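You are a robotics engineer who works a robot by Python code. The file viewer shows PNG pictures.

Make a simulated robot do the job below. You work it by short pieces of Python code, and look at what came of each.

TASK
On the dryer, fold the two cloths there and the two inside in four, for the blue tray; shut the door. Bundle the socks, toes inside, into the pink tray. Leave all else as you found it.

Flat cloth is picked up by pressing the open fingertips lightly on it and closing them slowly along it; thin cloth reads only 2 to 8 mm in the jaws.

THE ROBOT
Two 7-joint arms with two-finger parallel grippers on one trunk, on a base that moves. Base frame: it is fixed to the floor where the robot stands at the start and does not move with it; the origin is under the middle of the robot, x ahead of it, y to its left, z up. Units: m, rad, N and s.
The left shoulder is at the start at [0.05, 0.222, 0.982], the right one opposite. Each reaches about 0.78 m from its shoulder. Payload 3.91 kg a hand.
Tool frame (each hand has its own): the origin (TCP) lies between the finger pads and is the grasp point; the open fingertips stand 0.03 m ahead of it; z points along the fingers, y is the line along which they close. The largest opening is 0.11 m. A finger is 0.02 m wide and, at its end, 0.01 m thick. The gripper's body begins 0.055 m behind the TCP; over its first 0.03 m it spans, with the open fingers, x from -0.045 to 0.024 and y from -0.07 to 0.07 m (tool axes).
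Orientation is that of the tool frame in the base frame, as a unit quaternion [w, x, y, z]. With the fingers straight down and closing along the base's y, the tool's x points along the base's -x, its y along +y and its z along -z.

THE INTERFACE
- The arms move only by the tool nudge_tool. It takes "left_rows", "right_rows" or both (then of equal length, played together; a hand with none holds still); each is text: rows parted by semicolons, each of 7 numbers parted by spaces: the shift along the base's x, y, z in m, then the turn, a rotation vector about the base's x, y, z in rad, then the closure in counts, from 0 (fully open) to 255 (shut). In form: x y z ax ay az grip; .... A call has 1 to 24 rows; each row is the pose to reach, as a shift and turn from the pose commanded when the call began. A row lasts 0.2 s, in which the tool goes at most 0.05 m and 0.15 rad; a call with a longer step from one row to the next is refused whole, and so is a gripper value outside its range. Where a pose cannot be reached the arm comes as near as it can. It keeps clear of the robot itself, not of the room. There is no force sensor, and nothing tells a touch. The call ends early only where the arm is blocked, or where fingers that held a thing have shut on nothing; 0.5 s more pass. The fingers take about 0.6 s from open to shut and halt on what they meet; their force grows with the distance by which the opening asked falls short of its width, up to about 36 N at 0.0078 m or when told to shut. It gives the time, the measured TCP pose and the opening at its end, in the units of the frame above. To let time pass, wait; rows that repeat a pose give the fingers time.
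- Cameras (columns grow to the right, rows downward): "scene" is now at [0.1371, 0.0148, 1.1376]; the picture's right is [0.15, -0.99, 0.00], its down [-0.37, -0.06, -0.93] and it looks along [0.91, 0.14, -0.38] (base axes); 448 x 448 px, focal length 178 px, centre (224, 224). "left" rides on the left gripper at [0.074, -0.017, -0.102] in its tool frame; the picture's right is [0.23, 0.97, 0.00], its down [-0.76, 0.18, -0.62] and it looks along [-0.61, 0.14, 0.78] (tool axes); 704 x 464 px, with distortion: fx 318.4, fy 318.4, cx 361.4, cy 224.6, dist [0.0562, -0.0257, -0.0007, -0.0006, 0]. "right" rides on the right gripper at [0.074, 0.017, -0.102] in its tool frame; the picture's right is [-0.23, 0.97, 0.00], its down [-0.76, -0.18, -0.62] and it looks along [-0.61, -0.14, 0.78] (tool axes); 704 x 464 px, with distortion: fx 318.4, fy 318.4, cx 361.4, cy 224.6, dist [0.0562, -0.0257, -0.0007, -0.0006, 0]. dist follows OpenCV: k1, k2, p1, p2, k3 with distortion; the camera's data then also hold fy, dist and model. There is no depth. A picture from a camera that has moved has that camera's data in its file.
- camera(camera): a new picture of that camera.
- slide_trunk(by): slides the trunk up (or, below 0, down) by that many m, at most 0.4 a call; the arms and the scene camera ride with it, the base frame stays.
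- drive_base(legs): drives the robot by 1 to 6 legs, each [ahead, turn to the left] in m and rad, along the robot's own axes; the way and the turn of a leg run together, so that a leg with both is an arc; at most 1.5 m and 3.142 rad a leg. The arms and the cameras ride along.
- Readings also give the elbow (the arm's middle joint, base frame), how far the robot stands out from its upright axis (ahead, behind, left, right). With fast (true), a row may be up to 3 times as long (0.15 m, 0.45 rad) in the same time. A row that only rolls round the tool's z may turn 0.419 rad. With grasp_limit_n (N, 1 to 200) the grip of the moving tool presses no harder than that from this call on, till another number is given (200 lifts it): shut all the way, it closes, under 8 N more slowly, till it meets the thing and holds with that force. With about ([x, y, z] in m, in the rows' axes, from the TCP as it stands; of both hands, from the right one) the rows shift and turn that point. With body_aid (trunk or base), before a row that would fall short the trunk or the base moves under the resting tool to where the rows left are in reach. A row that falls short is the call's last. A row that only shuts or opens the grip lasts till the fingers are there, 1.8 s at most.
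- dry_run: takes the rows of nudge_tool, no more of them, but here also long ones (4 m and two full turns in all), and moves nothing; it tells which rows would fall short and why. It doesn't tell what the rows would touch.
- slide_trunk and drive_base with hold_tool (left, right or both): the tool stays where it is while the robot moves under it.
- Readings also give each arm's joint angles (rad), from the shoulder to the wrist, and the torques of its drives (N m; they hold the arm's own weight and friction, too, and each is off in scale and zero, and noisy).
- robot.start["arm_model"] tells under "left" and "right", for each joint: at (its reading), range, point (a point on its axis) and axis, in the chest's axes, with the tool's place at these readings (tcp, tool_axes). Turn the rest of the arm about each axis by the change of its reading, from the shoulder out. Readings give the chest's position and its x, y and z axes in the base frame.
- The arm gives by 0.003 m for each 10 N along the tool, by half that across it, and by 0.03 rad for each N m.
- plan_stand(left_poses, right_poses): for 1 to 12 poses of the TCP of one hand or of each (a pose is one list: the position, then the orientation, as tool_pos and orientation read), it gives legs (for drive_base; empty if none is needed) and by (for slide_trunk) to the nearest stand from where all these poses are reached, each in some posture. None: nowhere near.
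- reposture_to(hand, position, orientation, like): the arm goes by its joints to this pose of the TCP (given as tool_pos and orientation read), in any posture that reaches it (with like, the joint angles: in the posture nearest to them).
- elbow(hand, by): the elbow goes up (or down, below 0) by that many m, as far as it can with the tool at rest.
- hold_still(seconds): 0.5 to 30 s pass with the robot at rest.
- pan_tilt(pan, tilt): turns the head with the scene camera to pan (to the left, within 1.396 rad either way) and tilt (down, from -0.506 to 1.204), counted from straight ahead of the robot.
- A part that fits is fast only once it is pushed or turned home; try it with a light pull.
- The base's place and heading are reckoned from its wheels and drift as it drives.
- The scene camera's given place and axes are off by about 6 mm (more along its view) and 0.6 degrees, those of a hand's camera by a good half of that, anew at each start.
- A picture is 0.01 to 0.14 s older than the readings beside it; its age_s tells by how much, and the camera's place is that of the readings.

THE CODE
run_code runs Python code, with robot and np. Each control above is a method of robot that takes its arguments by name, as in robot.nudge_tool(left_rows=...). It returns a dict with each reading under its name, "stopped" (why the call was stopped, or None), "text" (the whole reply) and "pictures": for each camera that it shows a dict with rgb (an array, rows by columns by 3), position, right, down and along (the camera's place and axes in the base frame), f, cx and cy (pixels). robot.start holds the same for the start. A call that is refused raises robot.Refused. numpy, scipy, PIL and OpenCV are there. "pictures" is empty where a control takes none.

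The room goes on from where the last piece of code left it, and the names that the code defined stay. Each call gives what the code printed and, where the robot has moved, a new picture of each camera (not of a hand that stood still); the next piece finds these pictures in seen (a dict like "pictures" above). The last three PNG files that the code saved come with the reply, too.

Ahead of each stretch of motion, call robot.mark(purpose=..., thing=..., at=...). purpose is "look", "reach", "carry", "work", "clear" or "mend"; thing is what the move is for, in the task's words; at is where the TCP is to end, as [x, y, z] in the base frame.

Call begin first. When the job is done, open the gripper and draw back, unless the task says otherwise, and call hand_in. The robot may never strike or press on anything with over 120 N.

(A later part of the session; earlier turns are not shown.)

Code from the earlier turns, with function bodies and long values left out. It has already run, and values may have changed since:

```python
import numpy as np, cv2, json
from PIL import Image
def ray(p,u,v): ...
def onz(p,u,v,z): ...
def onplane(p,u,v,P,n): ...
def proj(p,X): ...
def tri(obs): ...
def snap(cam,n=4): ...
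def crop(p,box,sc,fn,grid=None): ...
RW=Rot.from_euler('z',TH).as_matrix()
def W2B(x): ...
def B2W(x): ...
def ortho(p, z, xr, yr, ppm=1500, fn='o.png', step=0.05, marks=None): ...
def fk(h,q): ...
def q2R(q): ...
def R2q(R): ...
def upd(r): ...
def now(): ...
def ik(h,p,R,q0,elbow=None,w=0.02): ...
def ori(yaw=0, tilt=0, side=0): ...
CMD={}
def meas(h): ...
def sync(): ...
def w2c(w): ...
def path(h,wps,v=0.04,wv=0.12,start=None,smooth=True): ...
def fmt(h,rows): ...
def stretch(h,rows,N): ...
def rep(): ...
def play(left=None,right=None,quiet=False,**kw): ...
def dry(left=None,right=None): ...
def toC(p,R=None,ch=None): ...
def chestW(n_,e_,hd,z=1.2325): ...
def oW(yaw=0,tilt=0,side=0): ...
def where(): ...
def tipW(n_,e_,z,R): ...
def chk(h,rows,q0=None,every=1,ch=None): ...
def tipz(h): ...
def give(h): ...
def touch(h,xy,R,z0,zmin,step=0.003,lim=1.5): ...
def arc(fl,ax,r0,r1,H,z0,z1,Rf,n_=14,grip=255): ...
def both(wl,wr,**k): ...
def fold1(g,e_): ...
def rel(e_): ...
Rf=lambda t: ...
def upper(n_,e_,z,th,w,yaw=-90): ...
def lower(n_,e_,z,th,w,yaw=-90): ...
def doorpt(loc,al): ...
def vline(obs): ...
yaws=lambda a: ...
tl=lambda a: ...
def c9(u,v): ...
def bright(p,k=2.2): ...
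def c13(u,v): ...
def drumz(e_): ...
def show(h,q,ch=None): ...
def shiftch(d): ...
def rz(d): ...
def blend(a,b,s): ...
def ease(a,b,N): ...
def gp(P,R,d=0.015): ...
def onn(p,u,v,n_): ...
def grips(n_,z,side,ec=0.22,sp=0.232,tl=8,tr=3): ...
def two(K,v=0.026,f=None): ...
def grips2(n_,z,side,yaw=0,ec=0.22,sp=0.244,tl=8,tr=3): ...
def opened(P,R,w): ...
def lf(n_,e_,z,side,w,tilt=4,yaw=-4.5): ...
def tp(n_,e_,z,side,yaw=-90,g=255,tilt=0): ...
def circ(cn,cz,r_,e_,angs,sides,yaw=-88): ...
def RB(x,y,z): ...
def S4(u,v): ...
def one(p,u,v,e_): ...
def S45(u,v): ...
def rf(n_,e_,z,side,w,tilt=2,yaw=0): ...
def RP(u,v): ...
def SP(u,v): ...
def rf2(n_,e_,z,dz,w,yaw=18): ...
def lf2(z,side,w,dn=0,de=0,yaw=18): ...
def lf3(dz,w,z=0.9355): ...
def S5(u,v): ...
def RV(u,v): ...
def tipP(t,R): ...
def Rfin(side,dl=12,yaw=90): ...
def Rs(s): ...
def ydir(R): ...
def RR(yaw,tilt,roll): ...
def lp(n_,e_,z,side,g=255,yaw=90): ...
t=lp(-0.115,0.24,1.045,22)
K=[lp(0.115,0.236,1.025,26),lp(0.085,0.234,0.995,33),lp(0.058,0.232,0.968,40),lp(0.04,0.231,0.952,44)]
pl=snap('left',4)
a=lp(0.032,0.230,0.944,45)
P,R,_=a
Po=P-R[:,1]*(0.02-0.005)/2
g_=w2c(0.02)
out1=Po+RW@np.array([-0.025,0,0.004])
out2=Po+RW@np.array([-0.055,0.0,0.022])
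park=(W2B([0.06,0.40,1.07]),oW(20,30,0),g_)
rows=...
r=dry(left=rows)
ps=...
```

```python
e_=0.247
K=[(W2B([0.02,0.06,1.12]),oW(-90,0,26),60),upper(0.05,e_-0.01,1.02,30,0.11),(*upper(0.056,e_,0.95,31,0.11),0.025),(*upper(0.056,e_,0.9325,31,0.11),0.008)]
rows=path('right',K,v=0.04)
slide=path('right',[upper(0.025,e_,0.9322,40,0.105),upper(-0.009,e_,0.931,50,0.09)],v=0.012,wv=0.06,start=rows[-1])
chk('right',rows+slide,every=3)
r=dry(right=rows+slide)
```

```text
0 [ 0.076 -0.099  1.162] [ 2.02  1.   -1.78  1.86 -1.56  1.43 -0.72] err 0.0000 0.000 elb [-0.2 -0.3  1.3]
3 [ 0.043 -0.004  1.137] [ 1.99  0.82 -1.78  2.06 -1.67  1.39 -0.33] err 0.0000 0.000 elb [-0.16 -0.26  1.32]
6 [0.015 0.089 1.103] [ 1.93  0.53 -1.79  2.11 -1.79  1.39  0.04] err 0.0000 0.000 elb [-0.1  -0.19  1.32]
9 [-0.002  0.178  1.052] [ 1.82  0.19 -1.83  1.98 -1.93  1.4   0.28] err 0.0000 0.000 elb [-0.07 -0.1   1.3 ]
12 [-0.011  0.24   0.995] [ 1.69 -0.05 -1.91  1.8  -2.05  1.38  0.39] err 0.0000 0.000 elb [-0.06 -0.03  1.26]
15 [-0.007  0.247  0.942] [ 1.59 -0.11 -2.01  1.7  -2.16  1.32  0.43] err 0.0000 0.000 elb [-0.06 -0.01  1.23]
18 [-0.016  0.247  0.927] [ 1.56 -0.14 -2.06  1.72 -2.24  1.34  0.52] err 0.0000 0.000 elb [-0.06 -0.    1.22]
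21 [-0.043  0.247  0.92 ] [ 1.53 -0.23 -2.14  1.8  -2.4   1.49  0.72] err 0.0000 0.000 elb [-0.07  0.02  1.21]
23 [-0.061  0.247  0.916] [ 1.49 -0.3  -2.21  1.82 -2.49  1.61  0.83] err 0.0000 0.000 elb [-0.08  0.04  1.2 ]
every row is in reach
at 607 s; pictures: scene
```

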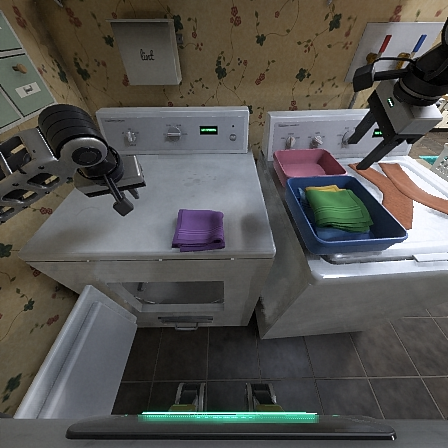

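```python
robot.mark(purpose='reach',thing='purple cloth',at=[float(x) for x in slide[-1][0]])
play(right=rows,quiet=True);rep()
play(right=slide)
ps=snap('scene',6);pr=snap('right',4)
crop(ps,(140,170,270,300),7,'s.png')
Image.fromarray(bright(pr,1.3)['rgb']).resize((1056,696)).save('r.png')
```

```text
left W [0.0589 0.4001 1.0707] err(mm) [-1.1  0.1  0.7] rot [0.  0.2 0. ] w 0.0203 elb [-0.17   0.601  1.138] 
   q [1.04, 0.864, -0.923, 2.105, 0.85, -1.822, 1.285] tau [10.57, 1.45, 5.31, 1.08, -0.66, 0.04, -0.15]
right W [-0.0065  0.2472  0.9313] err(mm) [0.1 0.2 1.4] rot [-0.3 -0.2 -0. ] w 0.1099 elb [-0.062 -0.007  1.223] 
   q [1.574, -0.119, -2.037, 1.686, -2.175, 1.297, 0.447] tau [6.72, 0.11, 3.89, 0.27, -0.14, -0.02, 0.21]
left W [0.0588 0.4002 1.0706] err(mm) [-1.2  0.2  0.6] rot [0.  0.2 0. ] w 0.0203 elb [-0.17   0.601  1.137] 
   q [1.042, 0.864, -0.922, 2.105, 0.852, -1.824, 1.285] tau [10.04, 1.17, 5.6, 1.06, -0.59, 0.03, -0.12]
right W [-0.0604  0.2472  0.9177] err(mm) [0.5 0.2 1.9] rot [ 0.  -0.4 -0.1] w 0.091 elb [-0.078  0.042  1.196] 
   q [1.489, -0.293, -2.199, 1.822, -2.496, 1.621, 0.827] tau [5.0, -0.78, 3.69, 1.77, 0.1, -0.1, 0.14]
at 613 s; pictures: scene, right, s.png, r.png
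```

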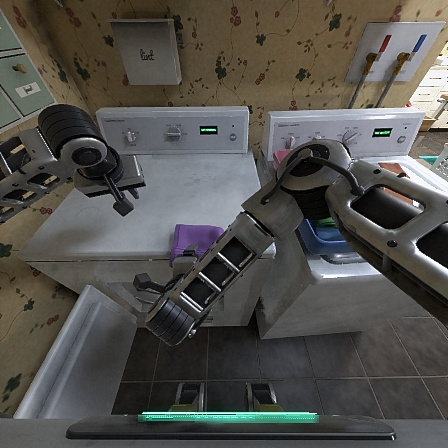

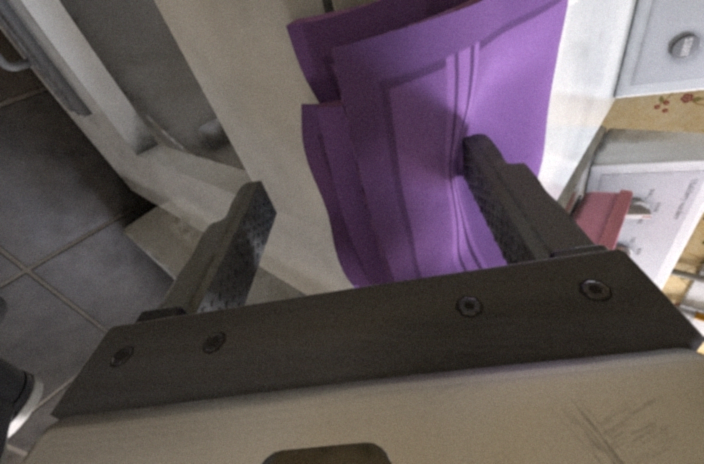

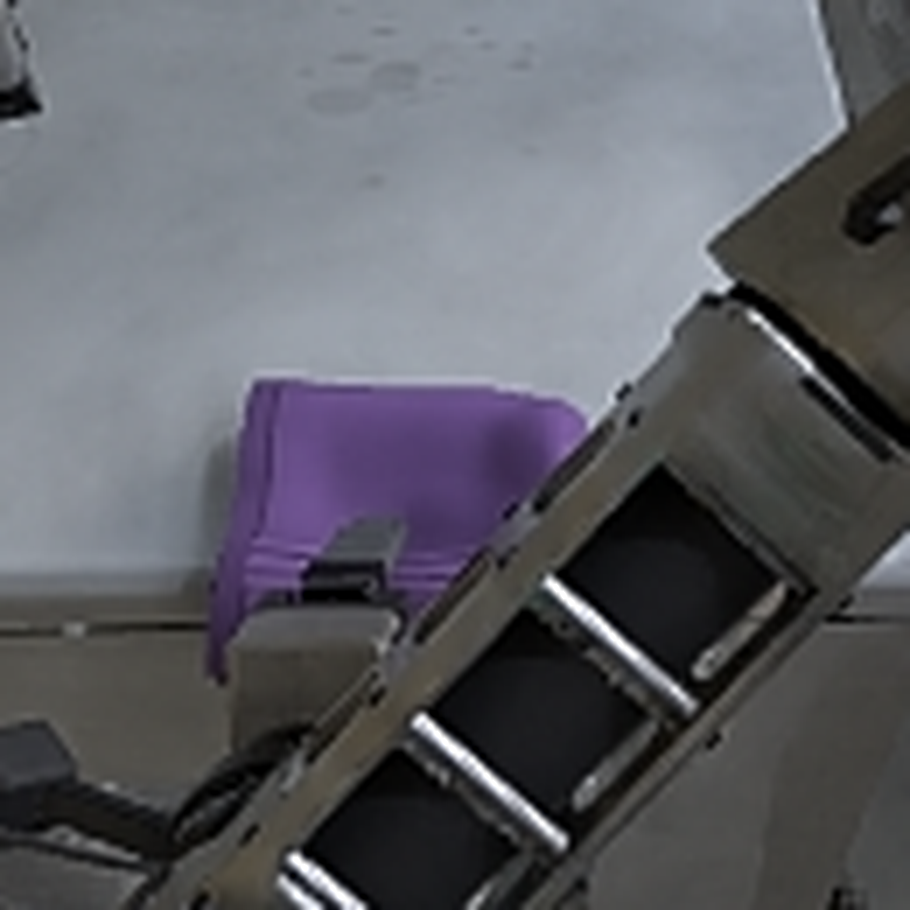

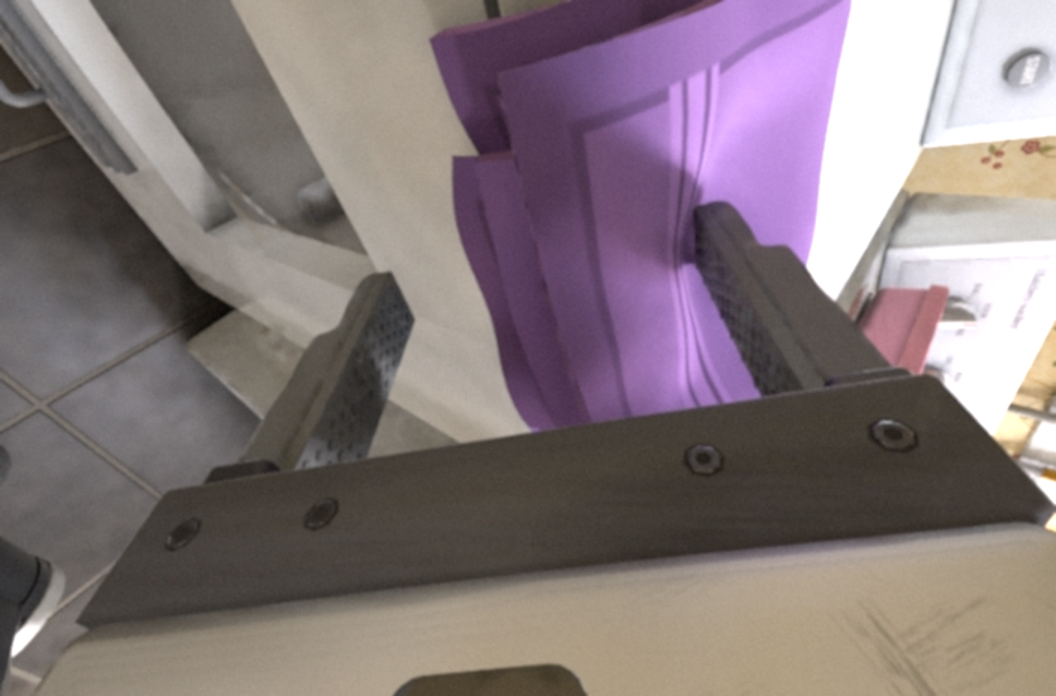

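```python
P,R=meas('right')
for nm,u,v,ee in [('bottom',289,26,0.305),('top',333,47,0.305),('third',303,105,0.283),('second',318,107,0.283),('third mid',328,205,0.247),('top mid',366,205,0.247)]:
    X=one(pr,u,v,ee);print(nm,X.round(3),(R.T@(W2B(X)-P)).round(3))
X,er=tri([(pr,289,26),(ps,171.5,267.5)]);print(B2W(X),er,(R.T@(X-P)).round(3))
```

```text
bottom [0.003 0.305 0.83 ] [ 0.057 -0.027  0.105]
top [-0.054  0.305  0.92 ] [0.058 0.005 0.003]
third [-0.044  0.283  0.883] [ 0.036 -0.017  0.034]
second [-0.045  0.283  0.894] [ 0.036 -0.009  0.027]
third mid [-0.061  0.247  0.899] [-0.    -0.015  0.011]
top mid [-0.055  0.247  0.916] [-0.     0.002  0.006]
[-0.0451  0.3099  0.8893] [0.0015659064563667091, 0.0015659064563665036] [ 0.063 -0.012  0.03 ]
at 613 s; pictures: none, as the robot has not moved
```

```python
K=[upper(-0.009,e_,0.9315,56,0.08),upper(-0.009,e_,0.932,60,0.06),upper(-0.010,e_,0.932,57,0.04),upper(-0.012,e_,0.9325,53,0.025),upper(-0.014,e_,0.934,50,0.011)]
rows=path('right',K,v=0.005,wv=0.06)
last=rows[-1];rows+=[(last[0],last[1],255)]*3
r=dry(right=rows)
if 'every row' in r['text']:
    robot.mark(purpose='reach',thing='purple cloth',at=[float(x) for x in last[0]])
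    play(right=rows)
    up=[tp(-0.012,e_,0.95,48),tp(0.0,e_-0.01,0.985,47)]
    robot.mark(purpose='carry',thing='purple cloth',at=[float(x) for x in tp(0.04,-0.157,1.02,50)[0]])
    play(right=path('right',up,v=0.018))
    ps=snap('scene',6);pr=snap('right',4)
    crop(ps,(140,150,270,280),7,'s.png')
    Image.fromarray(bright(pr,1.3)['rgb']).resize((1056,696)).save('r.png')
```

```text
every row is in reach
left W [0.0586 0.4    1.0707] err(mm) [-1.4  0.   0.7] rot [0.  0.2 0. ] w 0.0203 elb [-0.17   0.601  1.137] 
   q [1.042, 0.864, -0.922, 2.105, 0.852, -1.824, 1.285] tau [10.25, 1.15, 5.85, 1.29, -0.61, -0.02, -0.11]
right W [-0.0422  0.2476  0.9496] err(mm) [-1.7  0.6  0.5] rot [ 0.2 -0.1 -0. ] w 0.0167 elb [-0.071  0.028  1.22 ] 
   q [1.571, -0.244, -2.124, 1.854, -2.445, 1.6, 0.759] tau [6.88, 1.13, 3.73, -0.75, -0.63, 0.42, 0.14]
left W [0.059  0.4002 1.0704] err(mm) [-1.   0.2  0.4] rot [0.1 0.2 0. ] w 0.0203 elb [-0.17   0.601  1.137] 
   q [1.042, 0.864, -0.922, 2.105, 0.852, -1.824, 1.285] tau [10.96, 1.66, 5.13, 1.56, -0.56, 0.0, -0.18]
right W [-0.0224  0.2373  1.0056] err(mm) [-0.4  0.3  0.1] rot [-0.3 -0.1  0. ] w 0.0165 elb [-0.065 -0.004  1.26 ] 
   q [1.698, -0.129, -1.986, 1.927, -2.318, 1.574, 0.63] tau [7.13, 0.77, 4.65, 0.24, -0.57, 0.54, 0.16]
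at 618 s; pictures: scene, right, s.png, r.png
```

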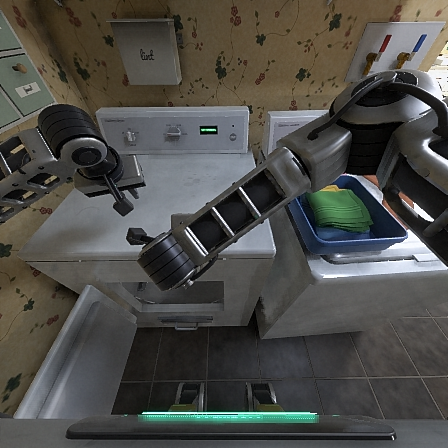

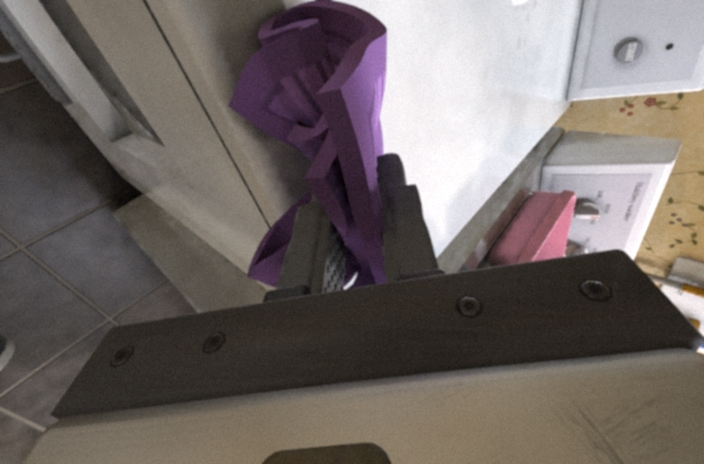

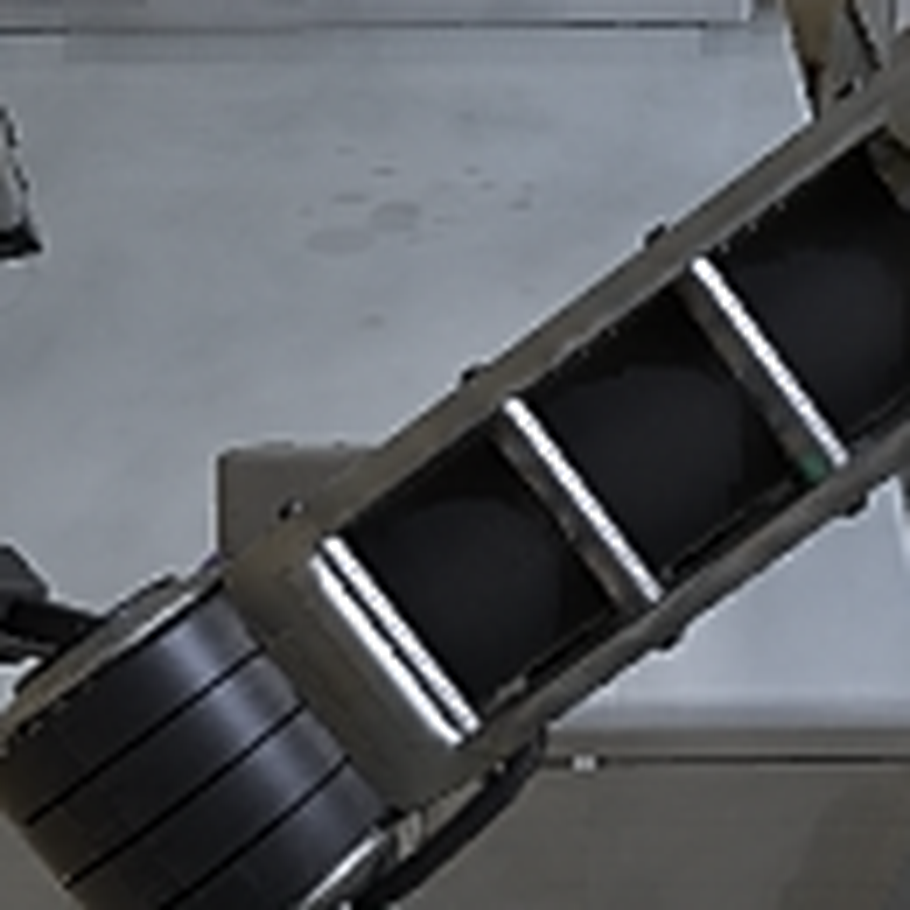

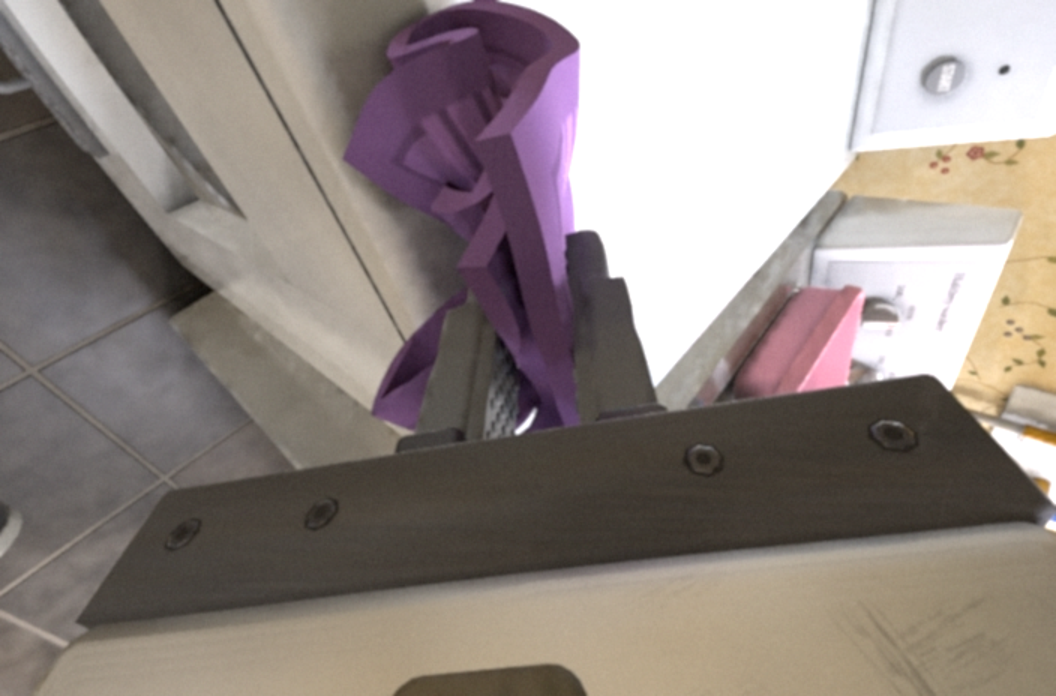

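```python
pr=snap('right',8);pl=snap('left',4)
crop(bright(pr,1.8),(210,0,440,300),3.6,'r.png')
Image.fromarray(pl['rgb']).save('l.png')
for nm,u,v,ee in [('bottom',231,105,0.295),('top',320,90,0.295),('third',290,133,0.273),('second',307,177,0.273),('foldfar',325,0,0.29),('foldfar2',260,35,0.275)]:
    X=one(pr,u,v,ee);P,R=meas('right');print(nm,X.round(3),(R.T@(W2B(X)-P)).round(3))
```

```text
bottom [-0.056  0.295  1.017] [ 0.058 -0.015 -0.033]
top [-0.046  0.295  1.035] [ 0.058  0.005 -0.038]
third [-0.03   0.273  0.989] [ 0.036 -0.017  0.005]
second [-0.048  0.273  1.021] [ 0.036 -0.006 -0.029]
foldfar [0.206 0.29  0.756] [ 0.054 -0.028  0.338]
foldfar2 [0.148 0.275 0.695] [ 0.039 -0.112  0.335]
at 618 s; pictures: r.png, l.png
```

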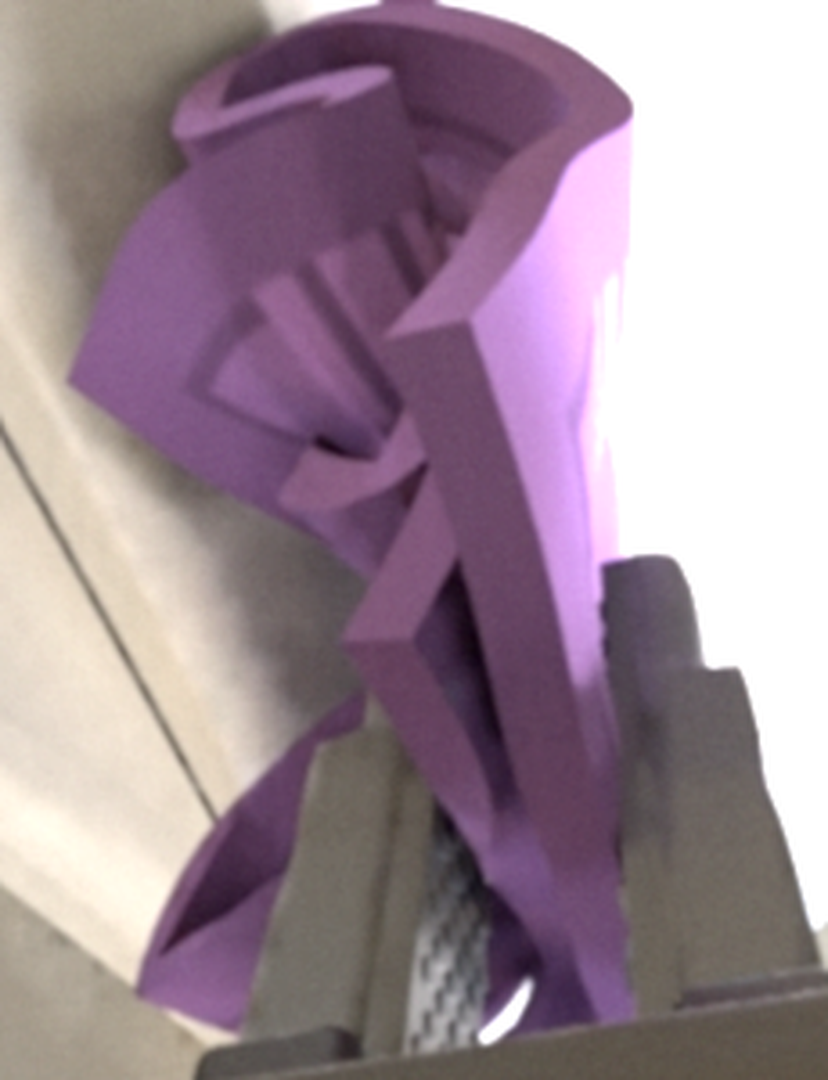

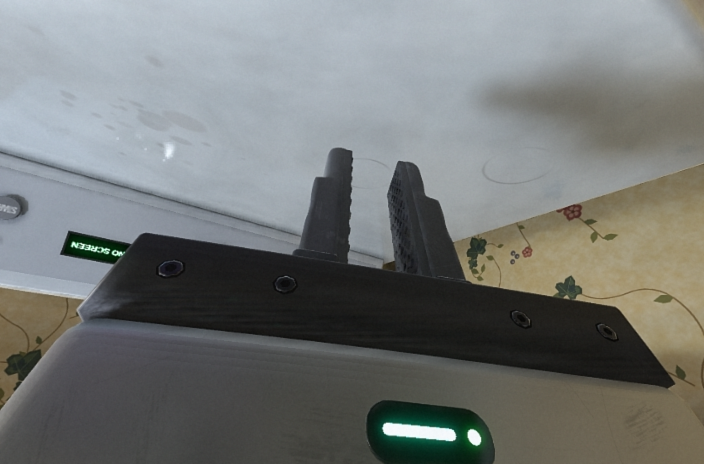

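```python
K=[tp(0.02,e_,0.992,47),tp(0.0,e_,0.972,48),tp(-0.024,e_,0.946,50),tp(-0.02,e_,0.93,50)]
robot.mark(purpose='mend',thing='purple cloth',at=[float(x) for x in K[-1][0]])
rows=path('right',K,v=0.014)
u=upper(-0.013,e_,0.934,50,0.0165)
rows+=path('right',[(u[0],u[1],255),upper(-0.011,e_,0.9325,50,0.02),upper(-0.009,e_,0.932,50,0.045),upper(-0.005,e_,0.932,48,0.08)],v=0.008,start=rows[-1])
play(right=rows)
ps=snap('scene',6);pr=snap('right',4)
crop(ps,(140,170,270,300),7,'s.png')
Image.fromarray(bright(pr,1.3)['rgb']).resize((1056,696)).save('r.png')
```

```text
left W [0.0589 0.4001 1.0706] err(mm) [-1.1  0.1  0.6] rot [0.  0.2 0. ] w 0.0203 elb [-0.17   0.601  1.137] 
   q [1.042, 0.864, -0.922, 2.105, 0.852, -1.822, 1.285] tau [10.28, 2.02, 5.13, 1.67, -0.65, 0.04, -0.12]
right W [-0.0547  0.2473  0.9234] err(mm) [-0.7  0.3  1.1] rot [-0.2 -0.6 -0.2] w 0.0807 elb [-0.074  0.034  1.201] 
   q [1.504, -0.269, -2.169, 1.826, -2.471, 1.597, 0.791] tau [5.3, -0.64, 3.45, 1.97, -0.03, -0.08, 0.17]
at 622 s; pictures: scene, right, s.png, r.png
```

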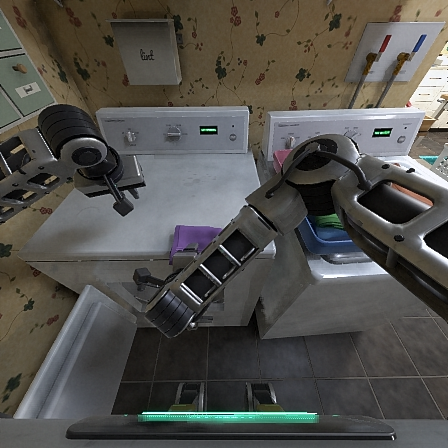

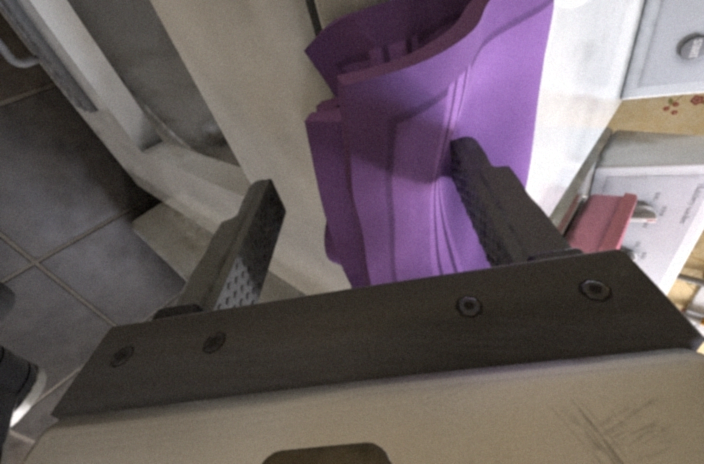

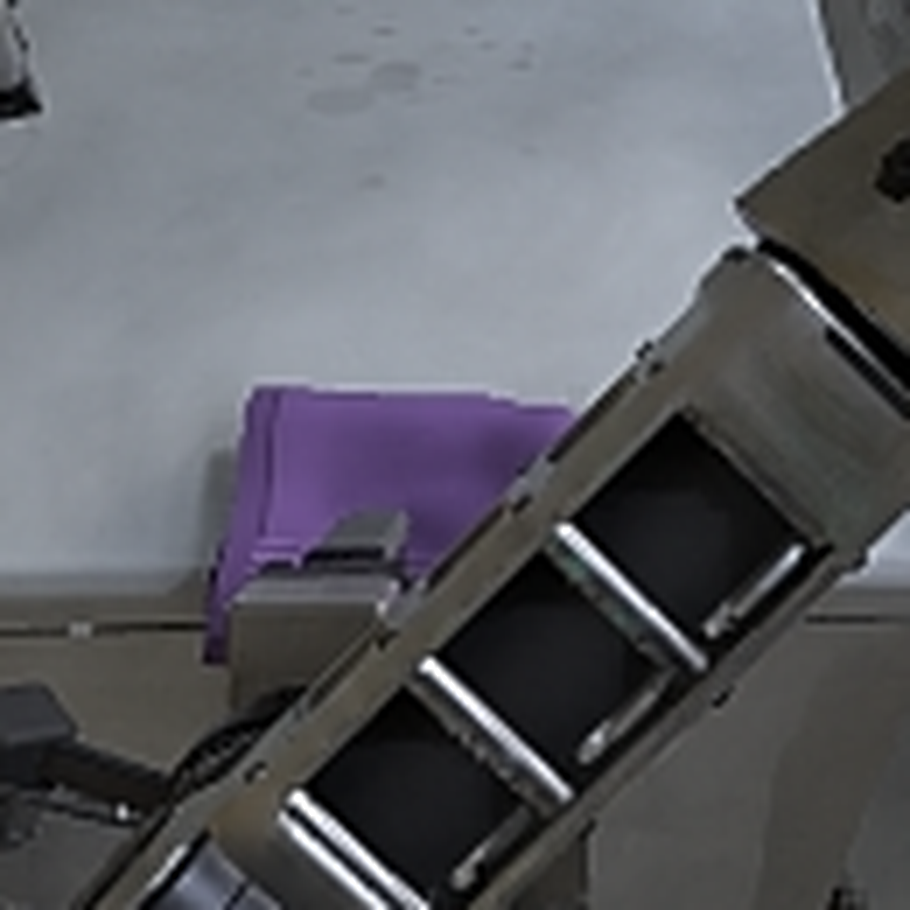

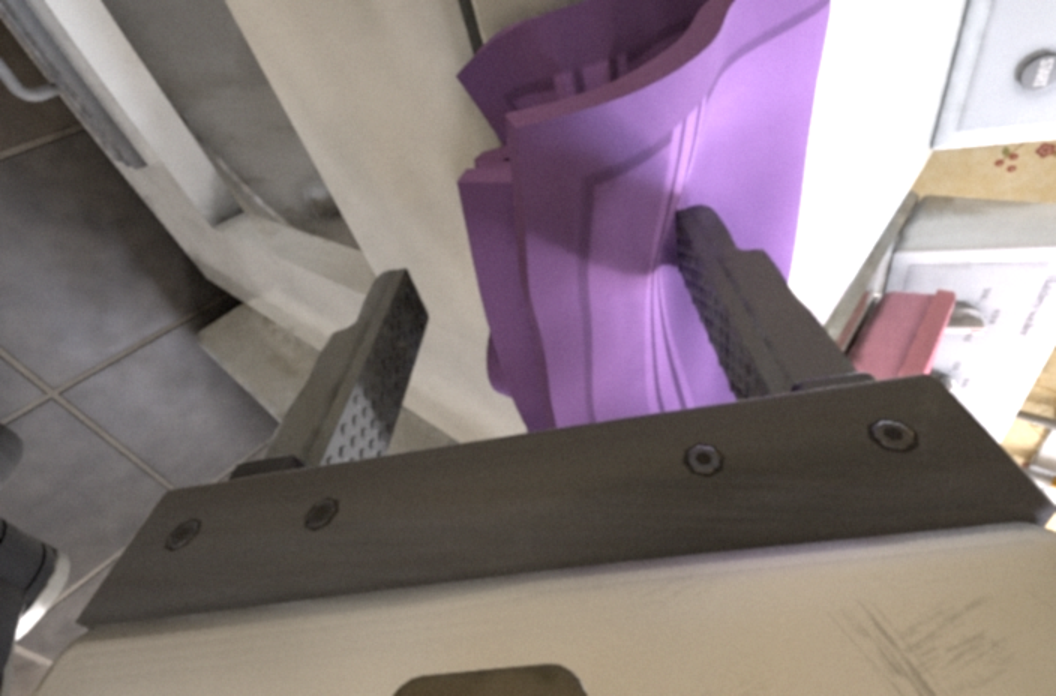

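```python
pr=snap('right',8)
crop(bright(pr,1.8),(270,0,500,300),3.6,'r.png')
crop(bright(ps,1.5),(160,235,200,280),18,'s.png')
for nm,u,v,ee in [('top',338,76,0.305),('second',306,122,0.283),('third',317,106,0.28),('second mid',320,200,0.25),('low loop',326,245,0.19)]:
    X=one(pr,u,v,ee);print(nm,X.round(3))
for uv in [(169.3,264.5),(171.5,264.5)]:
    X,er=tri([(pr,305,50),(ps,*uv)]);print(B2W(X),er)
```

```text
top [-0.072  0.305  0.951]
second [-0.053  0.283  0.906]
third [-0.033  0.28   0.889]
second mid [-0.057  0.25   0.903]
low loop [-0.04   0.19   0.861]
[-0.0543  0.3064  0.92  ] [0.00026247349706818256, 0.0002624734970682955]
[-0.0478  0.3044  0.9101] [0.0007914633277811111, 0.0007914633277807279]
at 622 s; pictures: r.png, s.png
```

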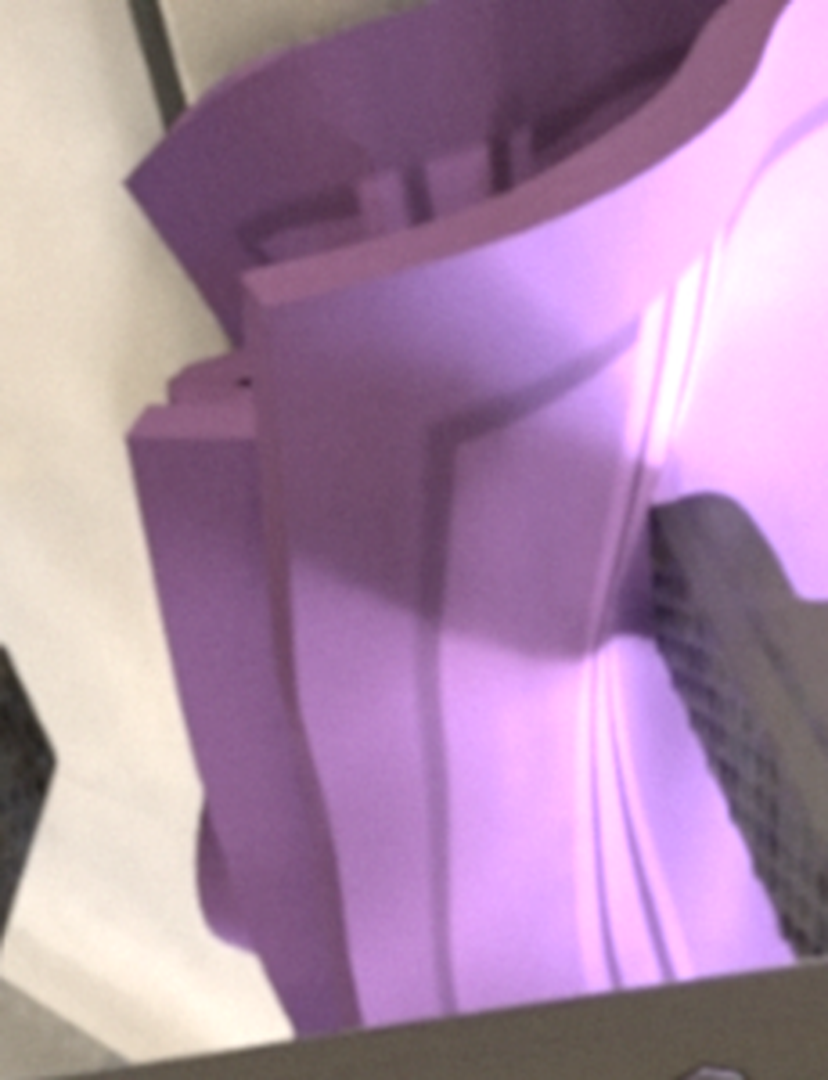

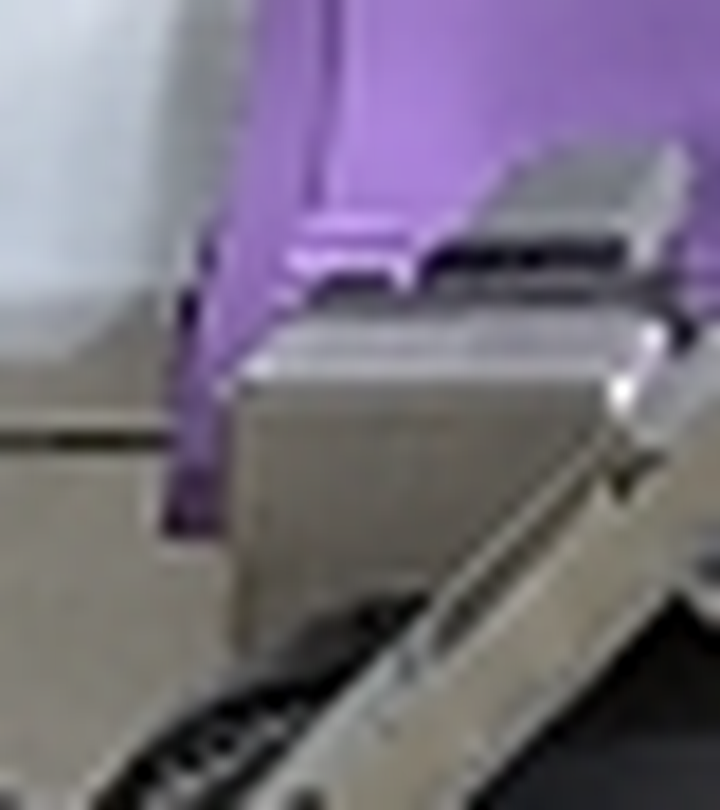

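```python
K=[upper(0.015,e_,0.9325,42,0.10),upper(0.042,e_,0.9325,36,0.108)]
robot.mark(purpose='mend',thing='purple cloth',at=[float(x) for x in K[-1][0]])
play(right=path('right',K,v=0.01,wv=0.06),quiet=True)
pr=snap('right',4);Image.fromarray(bright(pr,1.3)['rgb']).save('r0.png')
K=[upper(0.04,e_,0.943,36,0.108),upper(0.03,e_,0.943,38,0.105),upper(0.027,e_,0.9325,39,0.105),upper(-0.002,e_,0.932,50,0.09)]
robot.mark(purpose='reach',thing='purple cloth',at=[float(x) for x in K[-1][0]])
play(right=path('right',K,v=0.01,wv=0.06))
ps=snap('scene',6);pr=snap('right',8)
crop(bright(pr,1.8),(240,0,500,300),3.6,'r.png')
crop(bright(ps,1.5),(160,215,230,280),12,'s.png')
```

```text
left W [0.059  0.4001 1.0704] err(mm) [-1.   0.1  0.4] rot [0.1 0.2 0. ] w 0.0203 elb [-0.17   0.601  1.137] 
   q [1.042, 0.864, -0.922, 2.105, 0.852, -1.824, 1.285] tau [11.03, 1.71, 5.29, 1.42, -0.56, 0.04, -0.17]
right W [-0.0547  0.2468  0.9182] err(mm) [-0.8 -0.2  1.4] rot [-0.1 -0.7  0. ] w 0.0907 elb [-0.077  0.039  1.195] 
   q [1.487, -0.283, -2.197, 1.815, -2.508, 1.616, 0.813] tau [5.56, -0.46, 3.6, 1.16, -0.21, 0.13, 0.18]
at 626 s; pictures: scene, right, r0.png, r.png, s.png
```

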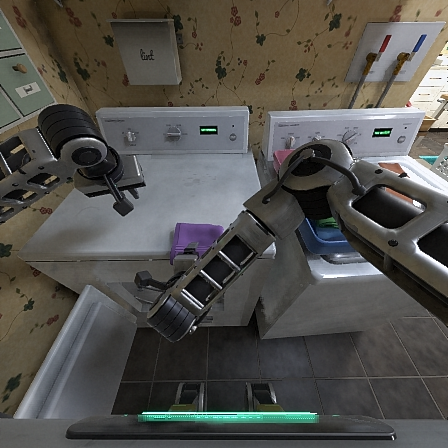

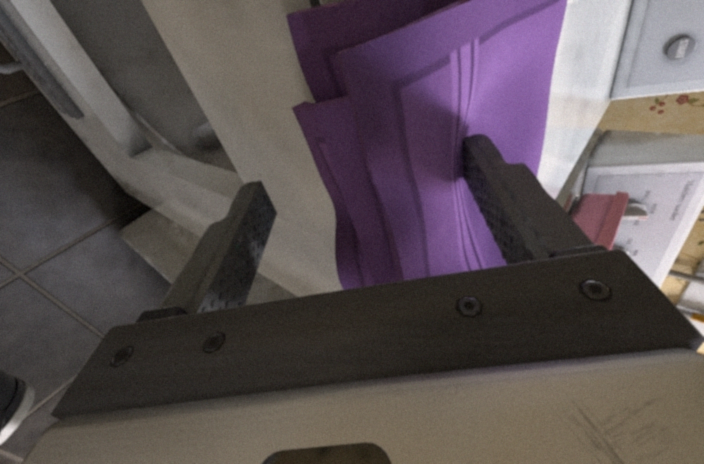

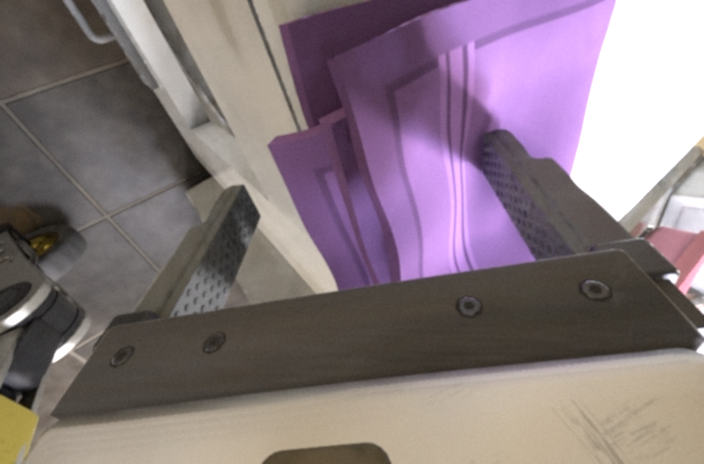

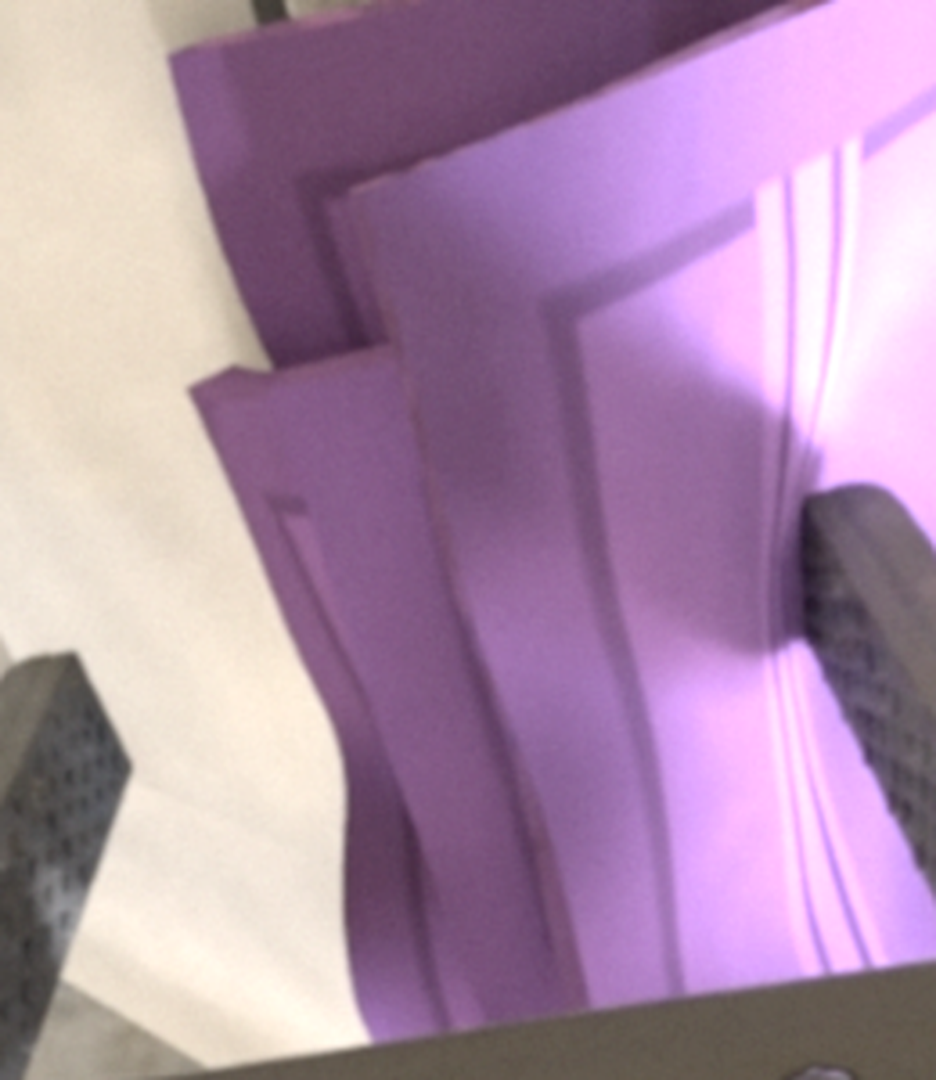

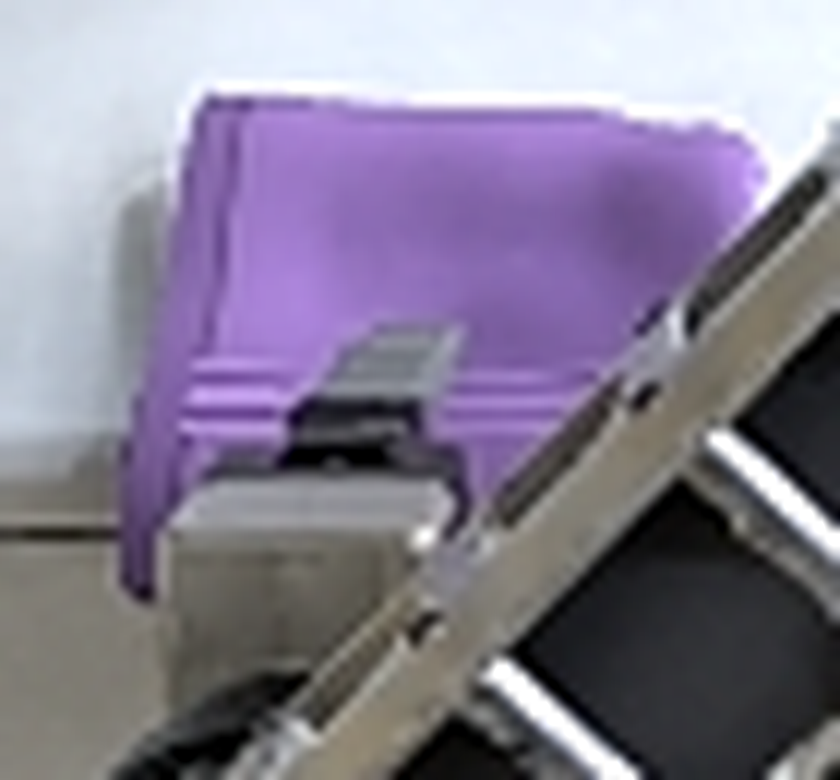

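```python
for nm,u,v,ee in [('top',335,55,0.305),('third',293,108,0.283),('third mid',333,198,0.25),('third mid',337,250,0.225),('top mid',381,205,0.247)]:
    X=one(pr,u,v,ee);print(nm,X.round(3))
X,er=tri([(pr,287,15),(ps,171.8,265.2)]);print(B2W(X),er)
def lowp(n_,z,th,w): return lower(n_,e_,z,th,w)
P,R=CMD['right'];print('lower tip now',B2W(P+0.03*R[:,2]-R[:,1]*0.045))
K=[upper(-0.002,e_,0.932,58,0.08),upper(-0.002,e_,0.932,66,0.066)]
for k in K: print(B2W(k[0]+0.03*k[1][:,2]-k[1][:,1]*(1-k[2]/255)*0.055))
chk('right',K)
```

```text
top [-0.059  0.305  0.931]
third [-0.043  0.283  0.882]
third mid [-0.053  0.25   0.902]
third mid [-0.06   0.225  0.901]
top mid [-0.047  0.247  0.922]
[-0.0357  0.312   0.8857] [0.0020372798528809186, 0.0020372798528809845]
lower tip now [-0.0599  0.247   0.8631]
[-0.0444  0.247   0.8642]
[-0.0288  0.247   0.8717]
0 [-0.049  0.247  0.914] [ 1.46 -0.34 -2.28  1.77 -2.59  1.69  0.87] err 0.0000 0.000 elb [-0.08  0.05  1.19]
1 [-0.043  0.247  0.914] [ 1.43 -0.39 -2.35  1.72 -2.66  1.77  0.92] err 0.0000 0.000 elb [-0.09  0.07  1.18]
at 626 s; pictures: none, as the robot has not moved
```

```python
K=[upper(-0.002,e_,0.932,58,0.08),upper(-0.002,e_,0.932,65,0.066),lowp(-0.027,0.885,63,0.053),lowp(-0.026,0.90,60,0.044),lowp(-0.025,0.914,58,0.035),lowp(-0.021,0.926,56,0.024)]
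rows=path('right',K,v=0.005,wv=0.06)
r=dry(right=rows)
if 'every row' in r['text']:
    robot.mark(purpose='reach',thing='purple cloth',at=[float(x) for x in rows[-1][0]])
    play(right=rows)
    pr=snap('right',8)
    crop(bright(pr,1.8),(240,0,500,300),3.6,'r.png')
```

```text
every row is in reach
left W [0.059  0.4001 1.0704] err(mm) [-1.   0.1  0.4] rot [0.1 0.2 0. ] w 0.0203 elb [-0.17   0.601  1.137] 
   q [1.042, 0.864, -0.922, 2.105, 0.852, -1.822, 1.285] tau [10.84, 1.5, 5.55, 0.81, -0.57, 0.02, -0.04]
right W [-0.0404  0.2469  0.9528] err(mm) [-1.3 -0.1  0.1] rot [ 0.1 -0.3  0.1] w 0.0235 elb [-0.073  0.036  1.213] 
   q [1.548, -0.274, -2.162, 1.85, -2.531, 1.686, 0.798] tau [6.91, 0.64, 4.3, 1.1, -0.48, 0.69, 0.1]
at 630 s; pictures: scene, right, r.png
```

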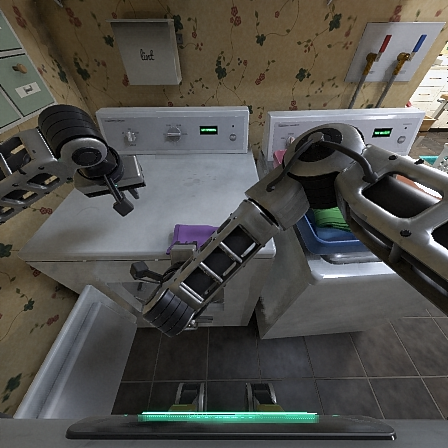

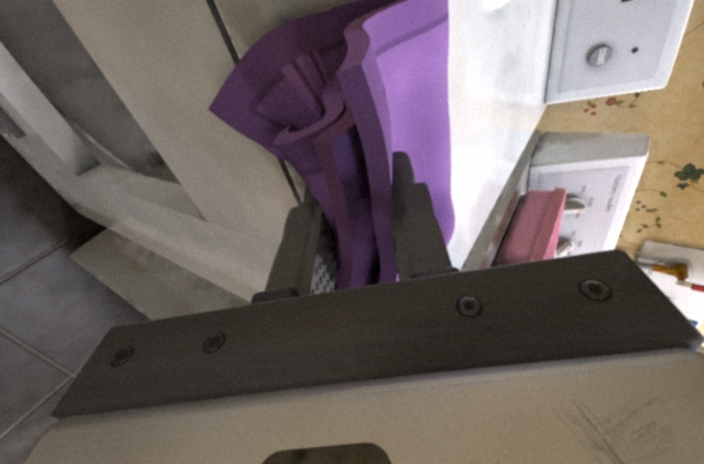

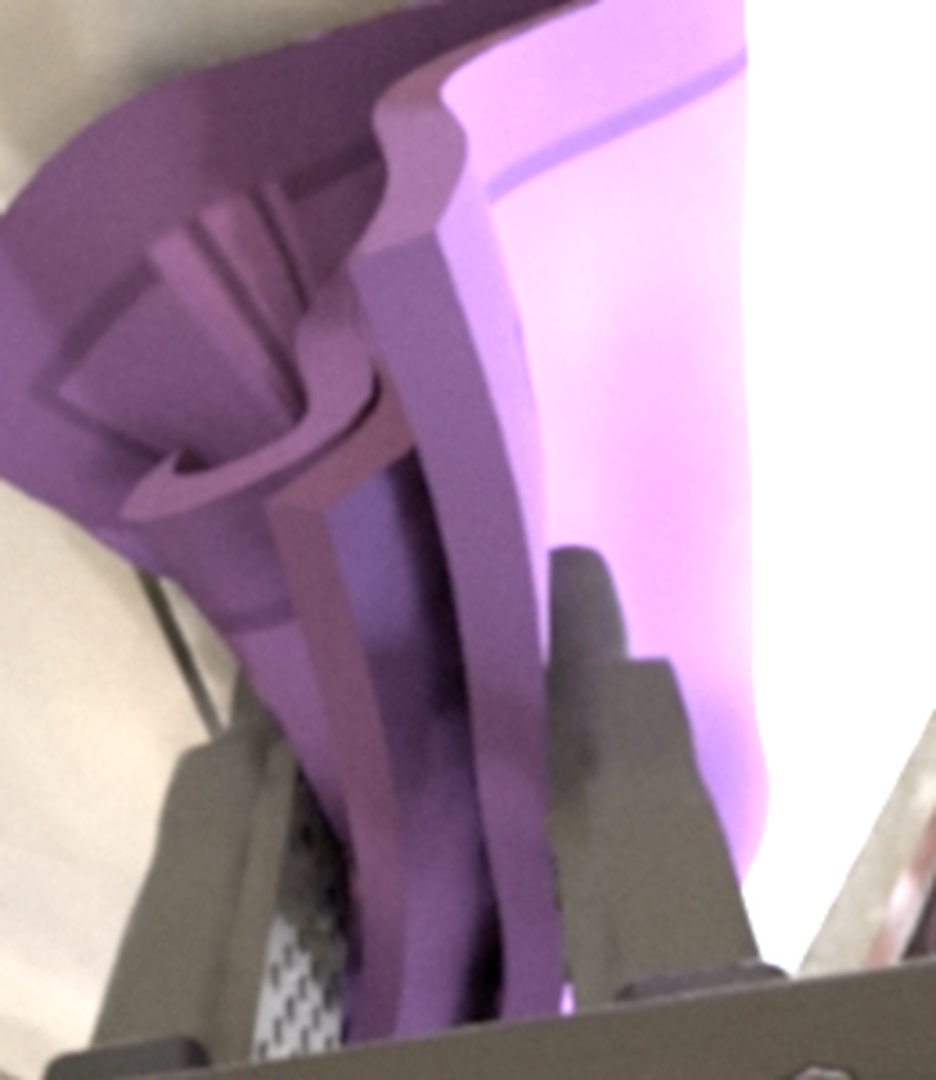

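```python
K=[lowp(-0.034,0.918,56,0.03),lowp(-0.046,0.895,52,0.056),upper(-0.002,e_,0.9322,49,0.085),upper(0.02,e_,0.9325,41,0.10),upper(0.06,e_,0.9325,31,0.11),upper(0.06,e_,0.95,29,0.11)]
rows=path('right',K,v=0.01,wv=0.06)
robot.mark(purpose='mend',thing='purple cloth',at=[float(x) for x in K[-1][0]])
play(right=rows)
ps=snap('scene',6);pr=snap('right',6)
ortho(pr,0.93,(-0.06,0.2),(0.11,0.37),3000,'o.png',0.02);
crop(ps,(140,170,270,300),7,'s.png')
```

```text
left W [0.059  0.4001 1.0704] err(mm) [-1.   0.1  0.4] rot [0.1 0.2 0. ] w 0.0203 elb [-0.17   0.601  1.137] 
   q [1.042, 0.864, -0.922, 2.105, 0.852, -1.822, 1.285] tau [10.57, 1.51, 5.71, 1.51, -0.59, 0.03, -0.09]
right W [-0.0035  0.2469  0.9503] err(mm) [-0.9 -0.1  0.7] rot [0.1 0.1 0. ] w 0.1099 elb [-0.061 -0.019  1.223] 
   q [1.569, -0.075, -1.95, 1.695, -2.128, 1.34, 0.361] tau [7.95, 0.66, 4.72, 0.4, -0.4, 0.19, 0.16]
at 633 s; pictures: scene, right, o.png, s.png
```

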